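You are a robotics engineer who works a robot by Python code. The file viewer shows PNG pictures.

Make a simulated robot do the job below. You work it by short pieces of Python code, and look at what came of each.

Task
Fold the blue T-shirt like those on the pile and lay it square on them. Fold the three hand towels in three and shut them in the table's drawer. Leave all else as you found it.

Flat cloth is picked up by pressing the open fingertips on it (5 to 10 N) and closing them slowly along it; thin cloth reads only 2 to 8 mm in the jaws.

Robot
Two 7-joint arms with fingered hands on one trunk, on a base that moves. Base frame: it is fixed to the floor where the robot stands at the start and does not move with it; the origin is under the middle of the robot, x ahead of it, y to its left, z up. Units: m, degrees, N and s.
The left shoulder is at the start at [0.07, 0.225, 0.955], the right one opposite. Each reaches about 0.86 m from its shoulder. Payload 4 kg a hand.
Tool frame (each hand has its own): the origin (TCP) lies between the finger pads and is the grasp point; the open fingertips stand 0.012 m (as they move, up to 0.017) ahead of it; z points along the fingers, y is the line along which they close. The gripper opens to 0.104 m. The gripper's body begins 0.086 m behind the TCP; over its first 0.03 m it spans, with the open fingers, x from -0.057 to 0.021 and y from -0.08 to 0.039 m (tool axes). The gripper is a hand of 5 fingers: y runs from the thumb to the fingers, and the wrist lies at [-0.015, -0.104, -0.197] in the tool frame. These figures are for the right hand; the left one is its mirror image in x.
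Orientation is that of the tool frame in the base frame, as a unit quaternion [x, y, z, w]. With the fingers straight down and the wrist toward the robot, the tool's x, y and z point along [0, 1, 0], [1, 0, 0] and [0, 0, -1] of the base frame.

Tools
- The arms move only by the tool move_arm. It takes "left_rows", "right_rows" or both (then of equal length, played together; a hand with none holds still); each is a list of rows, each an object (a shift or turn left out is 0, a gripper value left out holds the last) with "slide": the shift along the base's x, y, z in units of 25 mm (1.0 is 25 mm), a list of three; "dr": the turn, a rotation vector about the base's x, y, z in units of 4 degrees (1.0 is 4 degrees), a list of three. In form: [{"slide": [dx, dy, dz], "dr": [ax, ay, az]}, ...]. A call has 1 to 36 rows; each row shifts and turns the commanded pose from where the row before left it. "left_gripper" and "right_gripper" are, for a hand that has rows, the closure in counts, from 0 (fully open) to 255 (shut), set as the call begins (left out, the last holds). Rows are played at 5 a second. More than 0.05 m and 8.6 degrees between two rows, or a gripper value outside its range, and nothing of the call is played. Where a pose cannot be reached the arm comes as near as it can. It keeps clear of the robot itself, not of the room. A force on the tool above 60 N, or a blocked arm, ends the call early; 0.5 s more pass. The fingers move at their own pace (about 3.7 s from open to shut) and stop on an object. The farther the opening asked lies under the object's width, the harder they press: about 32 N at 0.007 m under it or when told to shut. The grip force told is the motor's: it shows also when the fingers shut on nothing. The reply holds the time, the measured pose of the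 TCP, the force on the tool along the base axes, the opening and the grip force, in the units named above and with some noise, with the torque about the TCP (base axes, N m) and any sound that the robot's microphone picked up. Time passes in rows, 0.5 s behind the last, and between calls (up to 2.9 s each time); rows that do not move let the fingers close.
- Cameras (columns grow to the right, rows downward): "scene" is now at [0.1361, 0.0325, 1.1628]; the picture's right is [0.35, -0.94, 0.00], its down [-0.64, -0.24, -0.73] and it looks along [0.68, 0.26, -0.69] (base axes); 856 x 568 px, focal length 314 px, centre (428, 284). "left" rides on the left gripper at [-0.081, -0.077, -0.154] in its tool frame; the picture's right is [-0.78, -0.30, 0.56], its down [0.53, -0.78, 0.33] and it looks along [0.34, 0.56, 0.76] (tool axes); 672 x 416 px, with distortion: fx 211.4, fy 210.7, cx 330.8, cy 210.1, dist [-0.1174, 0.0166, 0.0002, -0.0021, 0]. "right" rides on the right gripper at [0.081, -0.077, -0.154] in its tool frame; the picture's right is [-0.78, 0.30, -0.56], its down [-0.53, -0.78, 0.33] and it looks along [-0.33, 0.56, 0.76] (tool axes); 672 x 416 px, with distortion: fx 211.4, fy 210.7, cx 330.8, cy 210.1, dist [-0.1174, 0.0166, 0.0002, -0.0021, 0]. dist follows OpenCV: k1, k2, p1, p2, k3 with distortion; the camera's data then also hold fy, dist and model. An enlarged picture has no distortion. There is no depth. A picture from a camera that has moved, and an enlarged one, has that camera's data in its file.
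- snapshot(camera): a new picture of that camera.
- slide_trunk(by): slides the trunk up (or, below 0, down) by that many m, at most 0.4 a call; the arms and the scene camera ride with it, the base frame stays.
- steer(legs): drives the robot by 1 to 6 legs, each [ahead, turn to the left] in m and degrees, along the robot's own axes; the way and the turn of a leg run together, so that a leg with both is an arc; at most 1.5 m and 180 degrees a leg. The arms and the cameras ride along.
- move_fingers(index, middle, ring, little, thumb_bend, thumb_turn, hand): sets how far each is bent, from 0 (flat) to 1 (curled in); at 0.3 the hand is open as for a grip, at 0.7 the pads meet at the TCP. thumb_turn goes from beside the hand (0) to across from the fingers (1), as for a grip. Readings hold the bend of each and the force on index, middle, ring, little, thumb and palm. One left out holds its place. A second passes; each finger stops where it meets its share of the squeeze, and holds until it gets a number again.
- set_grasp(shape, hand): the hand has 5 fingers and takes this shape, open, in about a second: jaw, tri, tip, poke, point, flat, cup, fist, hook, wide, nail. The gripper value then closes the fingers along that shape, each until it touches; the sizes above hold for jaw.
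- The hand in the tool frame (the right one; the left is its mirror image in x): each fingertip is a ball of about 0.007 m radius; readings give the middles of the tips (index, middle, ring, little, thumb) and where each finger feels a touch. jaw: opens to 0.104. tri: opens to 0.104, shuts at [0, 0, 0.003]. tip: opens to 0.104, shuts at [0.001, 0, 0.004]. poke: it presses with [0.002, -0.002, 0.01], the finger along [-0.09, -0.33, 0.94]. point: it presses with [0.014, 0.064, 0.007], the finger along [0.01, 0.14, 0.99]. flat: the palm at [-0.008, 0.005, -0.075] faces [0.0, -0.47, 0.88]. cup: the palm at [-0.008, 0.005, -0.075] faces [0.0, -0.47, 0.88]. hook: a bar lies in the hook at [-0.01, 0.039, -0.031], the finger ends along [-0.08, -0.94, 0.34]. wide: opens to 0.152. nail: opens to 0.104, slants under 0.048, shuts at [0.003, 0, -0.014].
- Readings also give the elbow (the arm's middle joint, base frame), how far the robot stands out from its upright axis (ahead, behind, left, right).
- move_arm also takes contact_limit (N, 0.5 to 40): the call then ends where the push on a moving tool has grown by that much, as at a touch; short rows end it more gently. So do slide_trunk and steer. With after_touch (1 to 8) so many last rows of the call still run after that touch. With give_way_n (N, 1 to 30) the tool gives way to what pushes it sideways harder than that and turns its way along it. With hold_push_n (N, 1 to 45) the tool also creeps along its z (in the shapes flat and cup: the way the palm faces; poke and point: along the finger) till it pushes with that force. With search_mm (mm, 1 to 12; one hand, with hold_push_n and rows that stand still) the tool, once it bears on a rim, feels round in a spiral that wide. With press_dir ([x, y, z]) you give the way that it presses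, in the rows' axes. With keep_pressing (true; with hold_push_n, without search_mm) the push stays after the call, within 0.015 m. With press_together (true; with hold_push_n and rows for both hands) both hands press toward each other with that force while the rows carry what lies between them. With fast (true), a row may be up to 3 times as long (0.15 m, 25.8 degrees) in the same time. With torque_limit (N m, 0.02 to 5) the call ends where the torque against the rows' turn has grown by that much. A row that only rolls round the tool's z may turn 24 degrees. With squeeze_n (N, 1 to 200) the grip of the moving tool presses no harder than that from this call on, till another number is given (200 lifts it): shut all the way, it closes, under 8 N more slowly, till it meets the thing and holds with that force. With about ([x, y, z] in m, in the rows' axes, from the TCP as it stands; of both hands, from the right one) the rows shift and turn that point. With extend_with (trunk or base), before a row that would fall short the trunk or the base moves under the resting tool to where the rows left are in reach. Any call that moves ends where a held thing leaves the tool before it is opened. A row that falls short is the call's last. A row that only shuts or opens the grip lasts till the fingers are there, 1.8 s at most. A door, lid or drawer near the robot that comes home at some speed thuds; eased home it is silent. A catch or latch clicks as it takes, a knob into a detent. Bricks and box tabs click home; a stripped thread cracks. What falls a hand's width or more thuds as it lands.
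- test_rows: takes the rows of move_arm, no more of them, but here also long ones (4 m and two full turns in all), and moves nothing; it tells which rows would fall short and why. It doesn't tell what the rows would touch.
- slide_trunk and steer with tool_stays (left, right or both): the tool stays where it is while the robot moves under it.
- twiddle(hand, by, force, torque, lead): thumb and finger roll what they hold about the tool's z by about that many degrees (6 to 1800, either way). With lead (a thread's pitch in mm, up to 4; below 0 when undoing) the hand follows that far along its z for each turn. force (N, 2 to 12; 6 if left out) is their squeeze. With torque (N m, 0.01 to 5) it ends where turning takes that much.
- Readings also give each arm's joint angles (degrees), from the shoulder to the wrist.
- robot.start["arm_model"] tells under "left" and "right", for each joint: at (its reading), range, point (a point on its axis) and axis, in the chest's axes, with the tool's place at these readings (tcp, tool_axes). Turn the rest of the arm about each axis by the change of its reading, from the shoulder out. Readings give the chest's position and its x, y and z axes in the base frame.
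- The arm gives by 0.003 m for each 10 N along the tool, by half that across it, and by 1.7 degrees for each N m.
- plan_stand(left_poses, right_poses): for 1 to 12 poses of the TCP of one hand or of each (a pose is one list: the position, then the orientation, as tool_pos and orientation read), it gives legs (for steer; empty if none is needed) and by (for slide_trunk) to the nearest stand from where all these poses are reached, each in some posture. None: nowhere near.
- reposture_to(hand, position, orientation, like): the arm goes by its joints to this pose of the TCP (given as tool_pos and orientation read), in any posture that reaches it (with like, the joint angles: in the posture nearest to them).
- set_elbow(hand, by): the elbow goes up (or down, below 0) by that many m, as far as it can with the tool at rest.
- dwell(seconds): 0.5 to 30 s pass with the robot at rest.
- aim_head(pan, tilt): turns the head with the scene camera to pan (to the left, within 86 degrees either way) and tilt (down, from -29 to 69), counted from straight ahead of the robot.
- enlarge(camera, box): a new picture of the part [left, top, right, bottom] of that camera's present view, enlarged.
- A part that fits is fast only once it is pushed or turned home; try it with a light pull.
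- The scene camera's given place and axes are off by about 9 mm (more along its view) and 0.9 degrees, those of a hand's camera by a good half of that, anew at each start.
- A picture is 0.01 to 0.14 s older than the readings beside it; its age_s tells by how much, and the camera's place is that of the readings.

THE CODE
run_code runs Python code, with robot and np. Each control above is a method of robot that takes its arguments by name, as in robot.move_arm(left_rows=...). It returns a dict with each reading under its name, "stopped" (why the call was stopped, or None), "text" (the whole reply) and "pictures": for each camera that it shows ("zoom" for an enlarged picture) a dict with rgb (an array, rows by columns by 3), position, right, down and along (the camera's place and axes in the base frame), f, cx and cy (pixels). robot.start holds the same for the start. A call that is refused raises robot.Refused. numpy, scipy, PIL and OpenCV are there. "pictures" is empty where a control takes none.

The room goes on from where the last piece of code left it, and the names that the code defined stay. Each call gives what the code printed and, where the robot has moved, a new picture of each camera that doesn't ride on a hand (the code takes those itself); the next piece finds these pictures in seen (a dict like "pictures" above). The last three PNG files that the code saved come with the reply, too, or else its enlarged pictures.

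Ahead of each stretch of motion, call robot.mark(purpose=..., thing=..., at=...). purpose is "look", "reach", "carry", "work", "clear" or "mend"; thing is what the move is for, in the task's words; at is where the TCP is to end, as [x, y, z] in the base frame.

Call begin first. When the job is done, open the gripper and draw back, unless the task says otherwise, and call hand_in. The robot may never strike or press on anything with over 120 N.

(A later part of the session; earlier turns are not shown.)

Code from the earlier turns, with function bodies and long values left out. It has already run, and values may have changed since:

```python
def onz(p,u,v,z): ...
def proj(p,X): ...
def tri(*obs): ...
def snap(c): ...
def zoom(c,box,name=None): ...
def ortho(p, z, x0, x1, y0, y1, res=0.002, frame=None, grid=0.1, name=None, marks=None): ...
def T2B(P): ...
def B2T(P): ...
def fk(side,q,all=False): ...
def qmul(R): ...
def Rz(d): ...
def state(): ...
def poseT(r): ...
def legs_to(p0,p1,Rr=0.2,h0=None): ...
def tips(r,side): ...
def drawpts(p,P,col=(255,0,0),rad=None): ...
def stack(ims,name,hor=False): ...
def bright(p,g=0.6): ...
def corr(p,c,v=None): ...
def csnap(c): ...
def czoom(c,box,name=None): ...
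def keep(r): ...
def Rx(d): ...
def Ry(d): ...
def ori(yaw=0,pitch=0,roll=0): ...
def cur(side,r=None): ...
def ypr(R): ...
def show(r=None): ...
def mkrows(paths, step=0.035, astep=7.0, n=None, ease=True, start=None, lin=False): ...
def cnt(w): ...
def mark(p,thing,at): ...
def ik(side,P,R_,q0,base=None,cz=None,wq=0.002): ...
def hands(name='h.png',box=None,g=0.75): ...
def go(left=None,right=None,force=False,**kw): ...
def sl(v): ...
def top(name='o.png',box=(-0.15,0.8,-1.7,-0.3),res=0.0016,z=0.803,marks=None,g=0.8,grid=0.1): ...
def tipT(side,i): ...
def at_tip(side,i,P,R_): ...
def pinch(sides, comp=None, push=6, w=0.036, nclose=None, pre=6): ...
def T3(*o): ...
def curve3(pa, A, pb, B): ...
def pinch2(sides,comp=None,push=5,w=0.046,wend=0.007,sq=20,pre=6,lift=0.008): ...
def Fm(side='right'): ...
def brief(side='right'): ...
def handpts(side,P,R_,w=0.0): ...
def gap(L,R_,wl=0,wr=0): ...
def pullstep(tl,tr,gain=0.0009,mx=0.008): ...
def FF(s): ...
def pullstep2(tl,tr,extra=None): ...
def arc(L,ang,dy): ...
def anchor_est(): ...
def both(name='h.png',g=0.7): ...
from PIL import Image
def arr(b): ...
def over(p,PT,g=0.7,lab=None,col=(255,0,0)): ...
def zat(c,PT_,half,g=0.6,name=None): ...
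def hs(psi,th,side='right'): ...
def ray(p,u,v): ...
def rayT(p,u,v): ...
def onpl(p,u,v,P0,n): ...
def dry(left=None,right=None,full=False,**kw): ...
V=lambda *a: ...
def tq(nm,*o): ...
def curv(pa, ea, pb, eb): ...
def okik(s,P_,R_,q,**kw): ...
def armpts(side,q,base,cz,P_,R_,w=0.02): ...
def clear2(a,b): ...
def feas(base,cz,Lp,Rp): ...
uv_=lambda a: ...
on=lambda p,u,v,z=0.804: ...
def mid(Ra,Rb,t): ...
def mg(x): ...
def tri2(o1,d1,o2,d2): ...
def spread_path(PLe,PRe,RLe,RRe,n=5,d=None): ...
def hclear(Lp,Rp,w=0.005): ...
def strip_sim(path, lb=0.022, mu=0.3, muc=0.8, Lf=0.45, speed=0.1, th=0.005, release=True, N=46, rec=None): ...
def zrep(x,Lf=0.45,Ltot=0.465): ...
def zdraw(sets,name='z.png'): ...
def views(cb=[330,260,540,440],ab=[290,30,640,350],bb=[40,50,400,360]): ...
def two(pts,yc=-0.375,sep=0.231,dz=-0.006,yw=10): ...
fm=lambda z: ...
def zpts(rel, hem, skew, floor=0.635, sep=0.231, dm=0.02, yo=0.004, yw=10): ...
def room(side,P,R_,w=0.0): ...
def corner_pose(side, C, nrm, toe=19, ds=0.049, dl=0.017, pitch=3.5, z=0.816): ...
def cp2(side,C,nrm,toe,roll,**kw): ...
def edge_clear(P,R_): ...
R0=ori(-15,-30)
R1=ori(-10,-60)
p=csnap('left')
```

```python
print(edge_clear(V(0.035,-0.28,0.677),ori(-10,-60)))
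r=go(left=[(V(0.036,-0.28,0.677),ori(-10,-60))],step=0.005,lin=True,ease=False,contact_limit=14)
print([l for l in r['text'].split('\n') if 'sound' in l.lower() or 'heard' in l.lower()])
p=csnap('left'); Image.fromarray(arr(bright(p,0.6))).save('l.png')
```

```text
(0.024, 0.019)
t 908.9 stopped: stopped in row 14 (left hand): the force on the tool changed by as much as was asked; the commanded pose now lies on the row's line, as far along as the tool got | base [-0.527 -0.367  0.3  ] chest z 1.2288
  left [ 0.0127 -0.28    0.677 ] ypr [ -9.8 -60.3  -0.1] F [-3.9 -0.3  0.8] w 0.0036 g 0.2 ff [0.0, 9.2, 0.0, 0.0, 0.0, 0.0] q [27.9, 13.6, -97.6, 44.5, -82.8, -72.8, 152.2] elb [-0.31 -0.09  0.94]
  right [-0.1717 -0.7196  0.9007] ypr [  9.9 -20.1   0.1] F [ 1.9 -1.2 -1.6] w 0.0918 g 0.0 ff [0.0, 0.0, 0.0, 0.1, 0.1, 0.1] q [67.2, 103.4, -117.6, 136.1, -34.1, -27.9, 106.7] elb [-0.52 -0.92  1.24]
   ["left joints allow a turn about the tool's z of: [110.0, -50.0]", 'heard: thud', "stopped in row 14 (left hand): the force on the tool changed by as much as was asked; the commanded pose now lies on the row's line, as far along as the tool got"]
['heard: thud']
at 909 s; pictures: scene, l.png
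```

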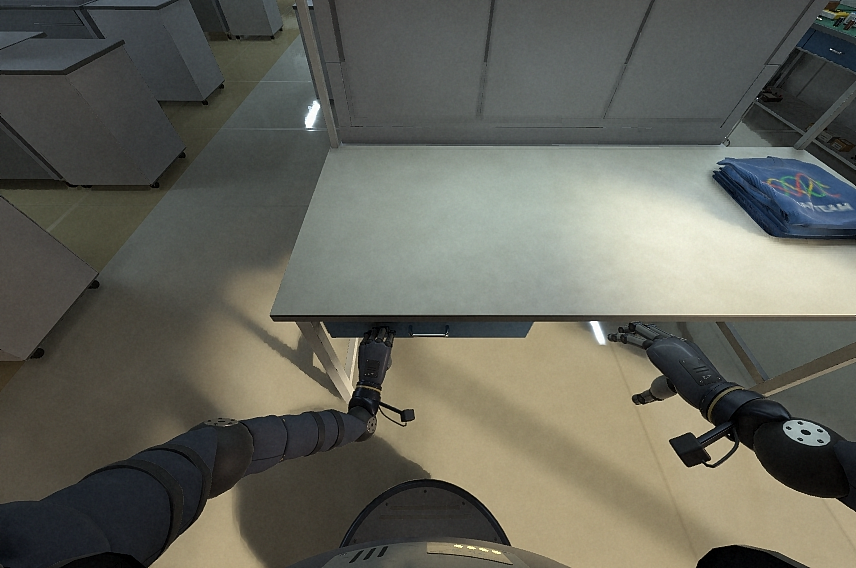

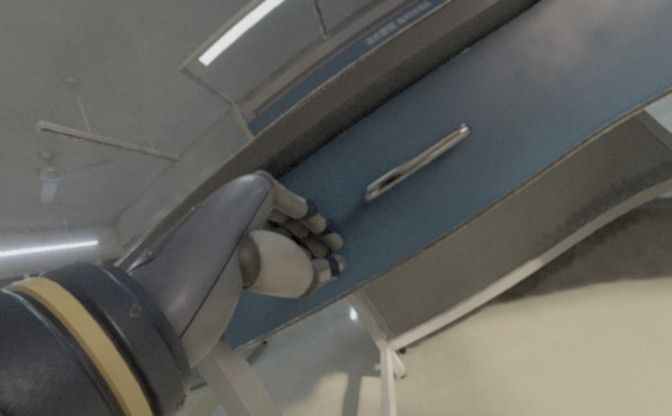

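```python
print(r['text'])
z=zat('scene',(0.01,-0.38,0.6965),45,0.55,'z1.png')
import PIL.ImageDraw as D
im=Image.open('z1.png').convert('RGB'); d=D.Draw(im)
for X,c in ((0.006,'lime'),(-0.014,'red')):
    for Y in (-0.333,-0.43):
        u,v=np.ravel(proj(z,T2B(V(X,Y,0.6965))))[:2]; d.ellipse([u-3,v-3,u+3,v+3],outline=c)
im.save('z1.png')
z2=zat('left',(0.01,-0.38,0.6965),110,0.6,'z2.png')
im=Image.open('z2.png').convert('RGB'); d=D.Draw(im)
for X,c in ((0.006,'lime'),(-0.014,'red')):
    for Y in (-0.333,-0.43):
        u,v=np.ravel(proj(z2,T2B(V(X,Y,0.6965))))[:2]; d.ellipse([u-3,v-3,u+3,v+3],outline=c)
im.save('z2.png')
z3=zat('right',(0.035,-0.6,0.70),120,0.55,'z3.png')
```

```text
time_s: 908.9
left_tool_pos: [0.6265, 0.1259, 0.677]
left_orientation: [0.559, 0.66, 0.383, 0.325]
left_contact_force: [-3.6, -1.6, 0.8]
left_ft_torque: [0.01, 0.06, 0.1]
left_width: 0.0036
left_grip_force: 0.2
left_shape: jaw
left_bend: [0.69, 0.67, 0.67, 0.68, 0.69, 1.0]
left_finger forces: [0.0, 9.2, 0.0, 0.0, 0.0, 0.0]
left_fingertips: [[-0.0056, 0.0093, 0.0036], [0.0109, 0.0096, 0.0041], [0.0277, 0.0114, 0.001], [0.0432, 0.0117, -0.0118], [0.0001, -0.0108, 0.0025]]
left_touch: [-, [0.0155, 0.0167, 0.0091], -, -, -]
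left_joint angles: [27.9, 13.6, -97.6, 44.5, -82.8, -72.8, 152.2]
left_elbow: [0.259, 0.202, 0.94]
right_tool_pos: [0.5978, -0.3499, 0.9007]
right_orientation: [0.498, 0.849, 0.151, 0.088]
right_contact_force: [2.2, -0.5, -1.6]
right_ft_torque: [0.03, -0.03, 0.28]
right_width: 0.0918
right_grip_force: 0.0
right_shape: jaw
right_bend: [0.35, 0.35, 0.35, 0.36, 0.35, 0.98]
right_finger forces: [0.0, 0.0, 0.0, 0.1, 0.1, 0.1]
right_fingertips: [[0.0058, 0.0522, 0.0038], [-0.0108, 0.0525, 0.0043], [-0.0282, 0.0523, -0.0002], [-0.0432, 0.0526, -0.0164], [0.0002, -0.0527, 0.0035]]
right_joint angles: [67.2, 103.4, -117.6, 136.1, -34.1, -27.9, 106.7]
right_elbow: [0.338, -0.653, 1.243]
left joints allow a turn about the tool's z of: [110.0, -50.0]
trunk travel left (down, up): [-0.724, 0.216]
robot x, y, heading: [0.1457, -0.135, 19.6]
stands out: [0.56, 0.27, 0.35, 0.62]
chest position: [0.1437, -0.1381, 1.2288]
chest axes: [[0.944, 0.3301, 0.0015], [-0.3301, 0.944, -0.0001], [-0.0015, -0.0004, 1.0]]
head pan, tilt: [0.0, 51.9]
heard: thud
stopped in row 14 (left hand): the force on the tool changed by as much as was asked; the commanded pose now lies on the row's line, as far along as the tool got
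at 909 s; pictures: z1.png, z2.png, z3.png
```

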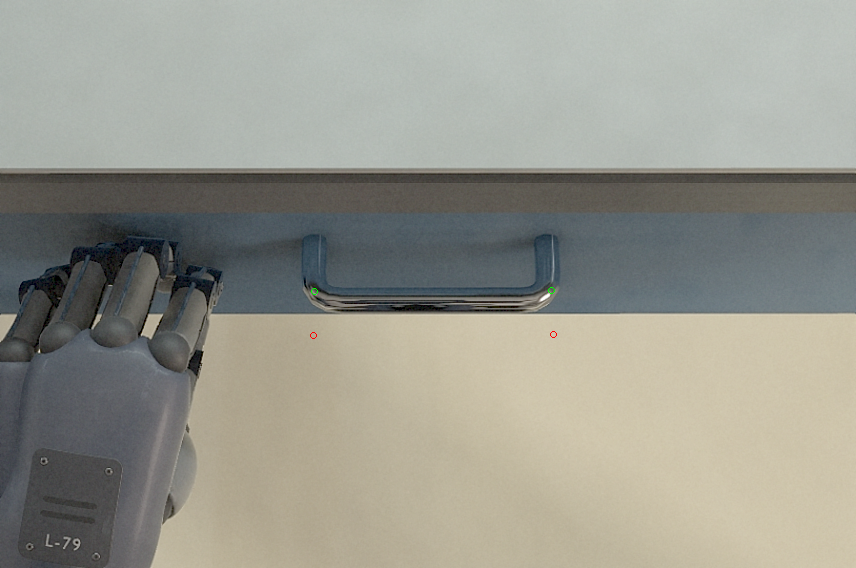

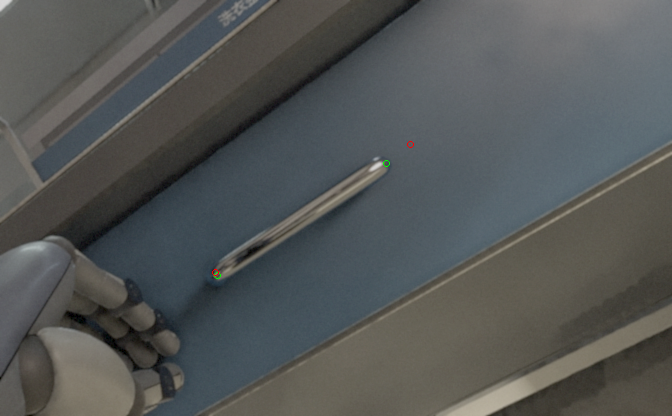

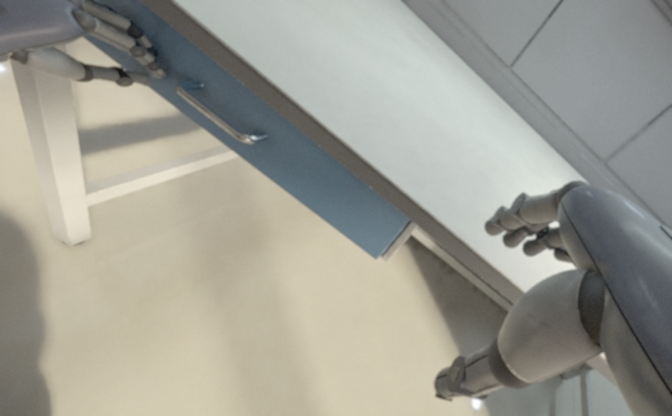

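```python
mark('clear',"the table's drawer",V(-0.19,-0.2,0.80))
r=go(left=[(V(-0.09,-0.275,0.68),ori(-10,-55)),(V(-0.19,-0.2,0.80),ori(-12,-35))],lg=0,step=0.025,still=3)
z=zat('scene',(0.01,-0.38,0.6965),45,0.55,'z1.png')
im=Image.open('z1.png').convert('RGB'); d=D.Draw(im)
for Y in (-0.333,-0.43):
    u,v=np.ravel(proj(z,T2B(V(0.006,Y,0.6965))))[:2]; d.ellipse([u-3,v-3,u+3,v+3],outline='lime')
im.save('z1.png')
zz=czoom('scene',[690,135,855,255],'z2.png')
```

```text
t 912.3 stopped: None | base [-0.528 -0.367  0.3  ] chest z 1.2292
  left [-0.1853 -0.2002  0.8009] ypr [-12.1 -35.2   0.2] F [ 2.6 -1.4 -0.3] w 0.1016 g 0.0 ff [0.1, 0.0, 0.0, 0.0, 0.0, 0.1] q [22.7, 58.6, -100.1, 123.7, -63.6, -70.6, 111.6] elb [-0.39  0.13  1.05]
  right [-0.1707 -0.7197  0.9002] ypr [  9.9 -20.    0.1] F [ 0.9 -1.2 -1.3] w 0.0918 g 0.0 ff [0.1, 0.0, 0.0, 0.1, 0.1, 0.1] q [67.2, 103.4, -117.7, 136.0, -34.2, -28.0, 106.8] elb [-0.52 -0.92  1.24]
   ["left joints allow a turn about the tool's z of: [100.0, -160.0]"]
at 912 s; pictures: scene, z1.png, z2.png
```

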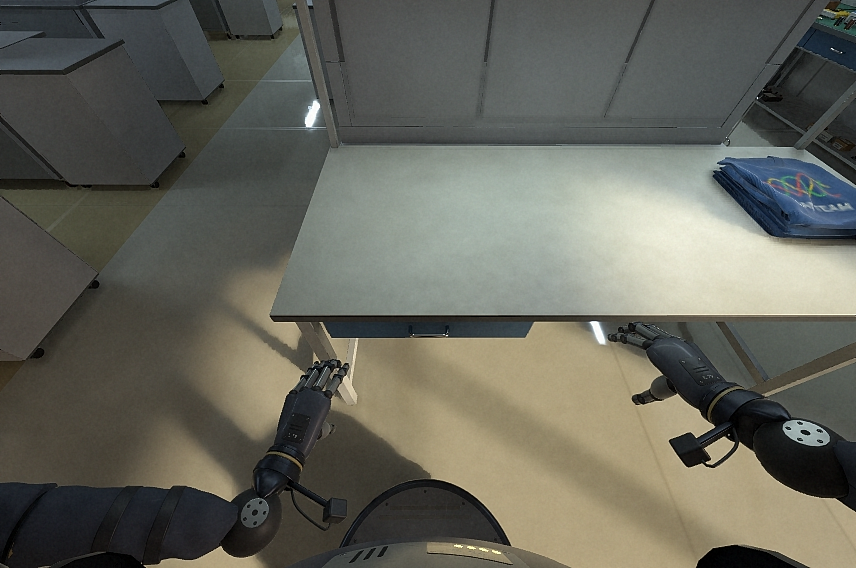

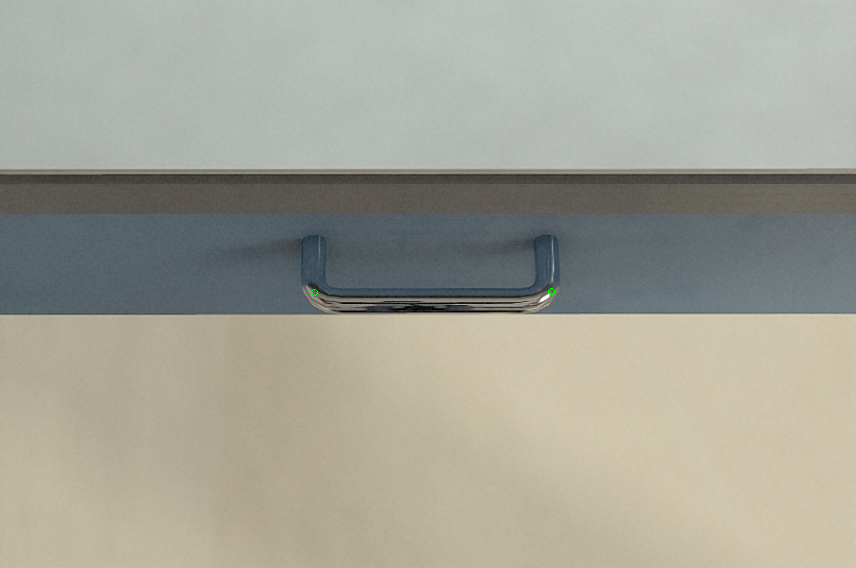

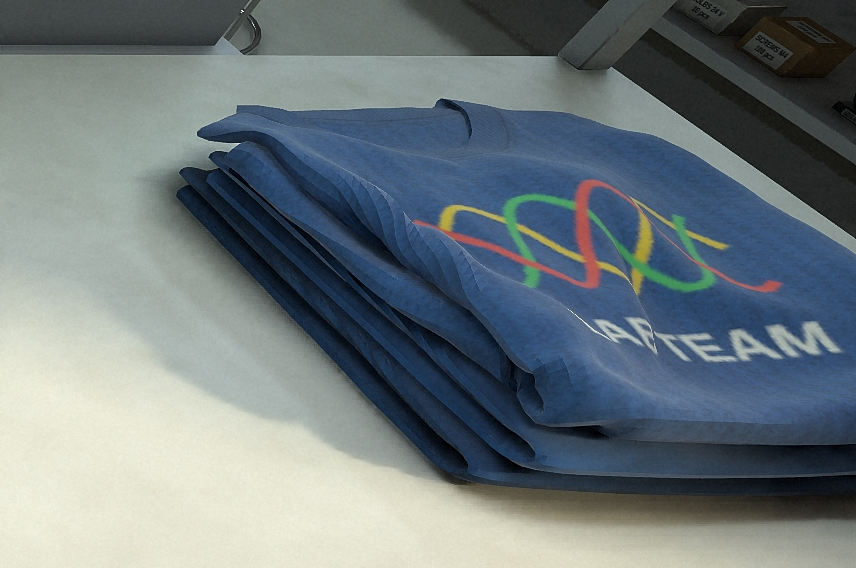

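Request:
hand_in()

```text
Handed in.
```

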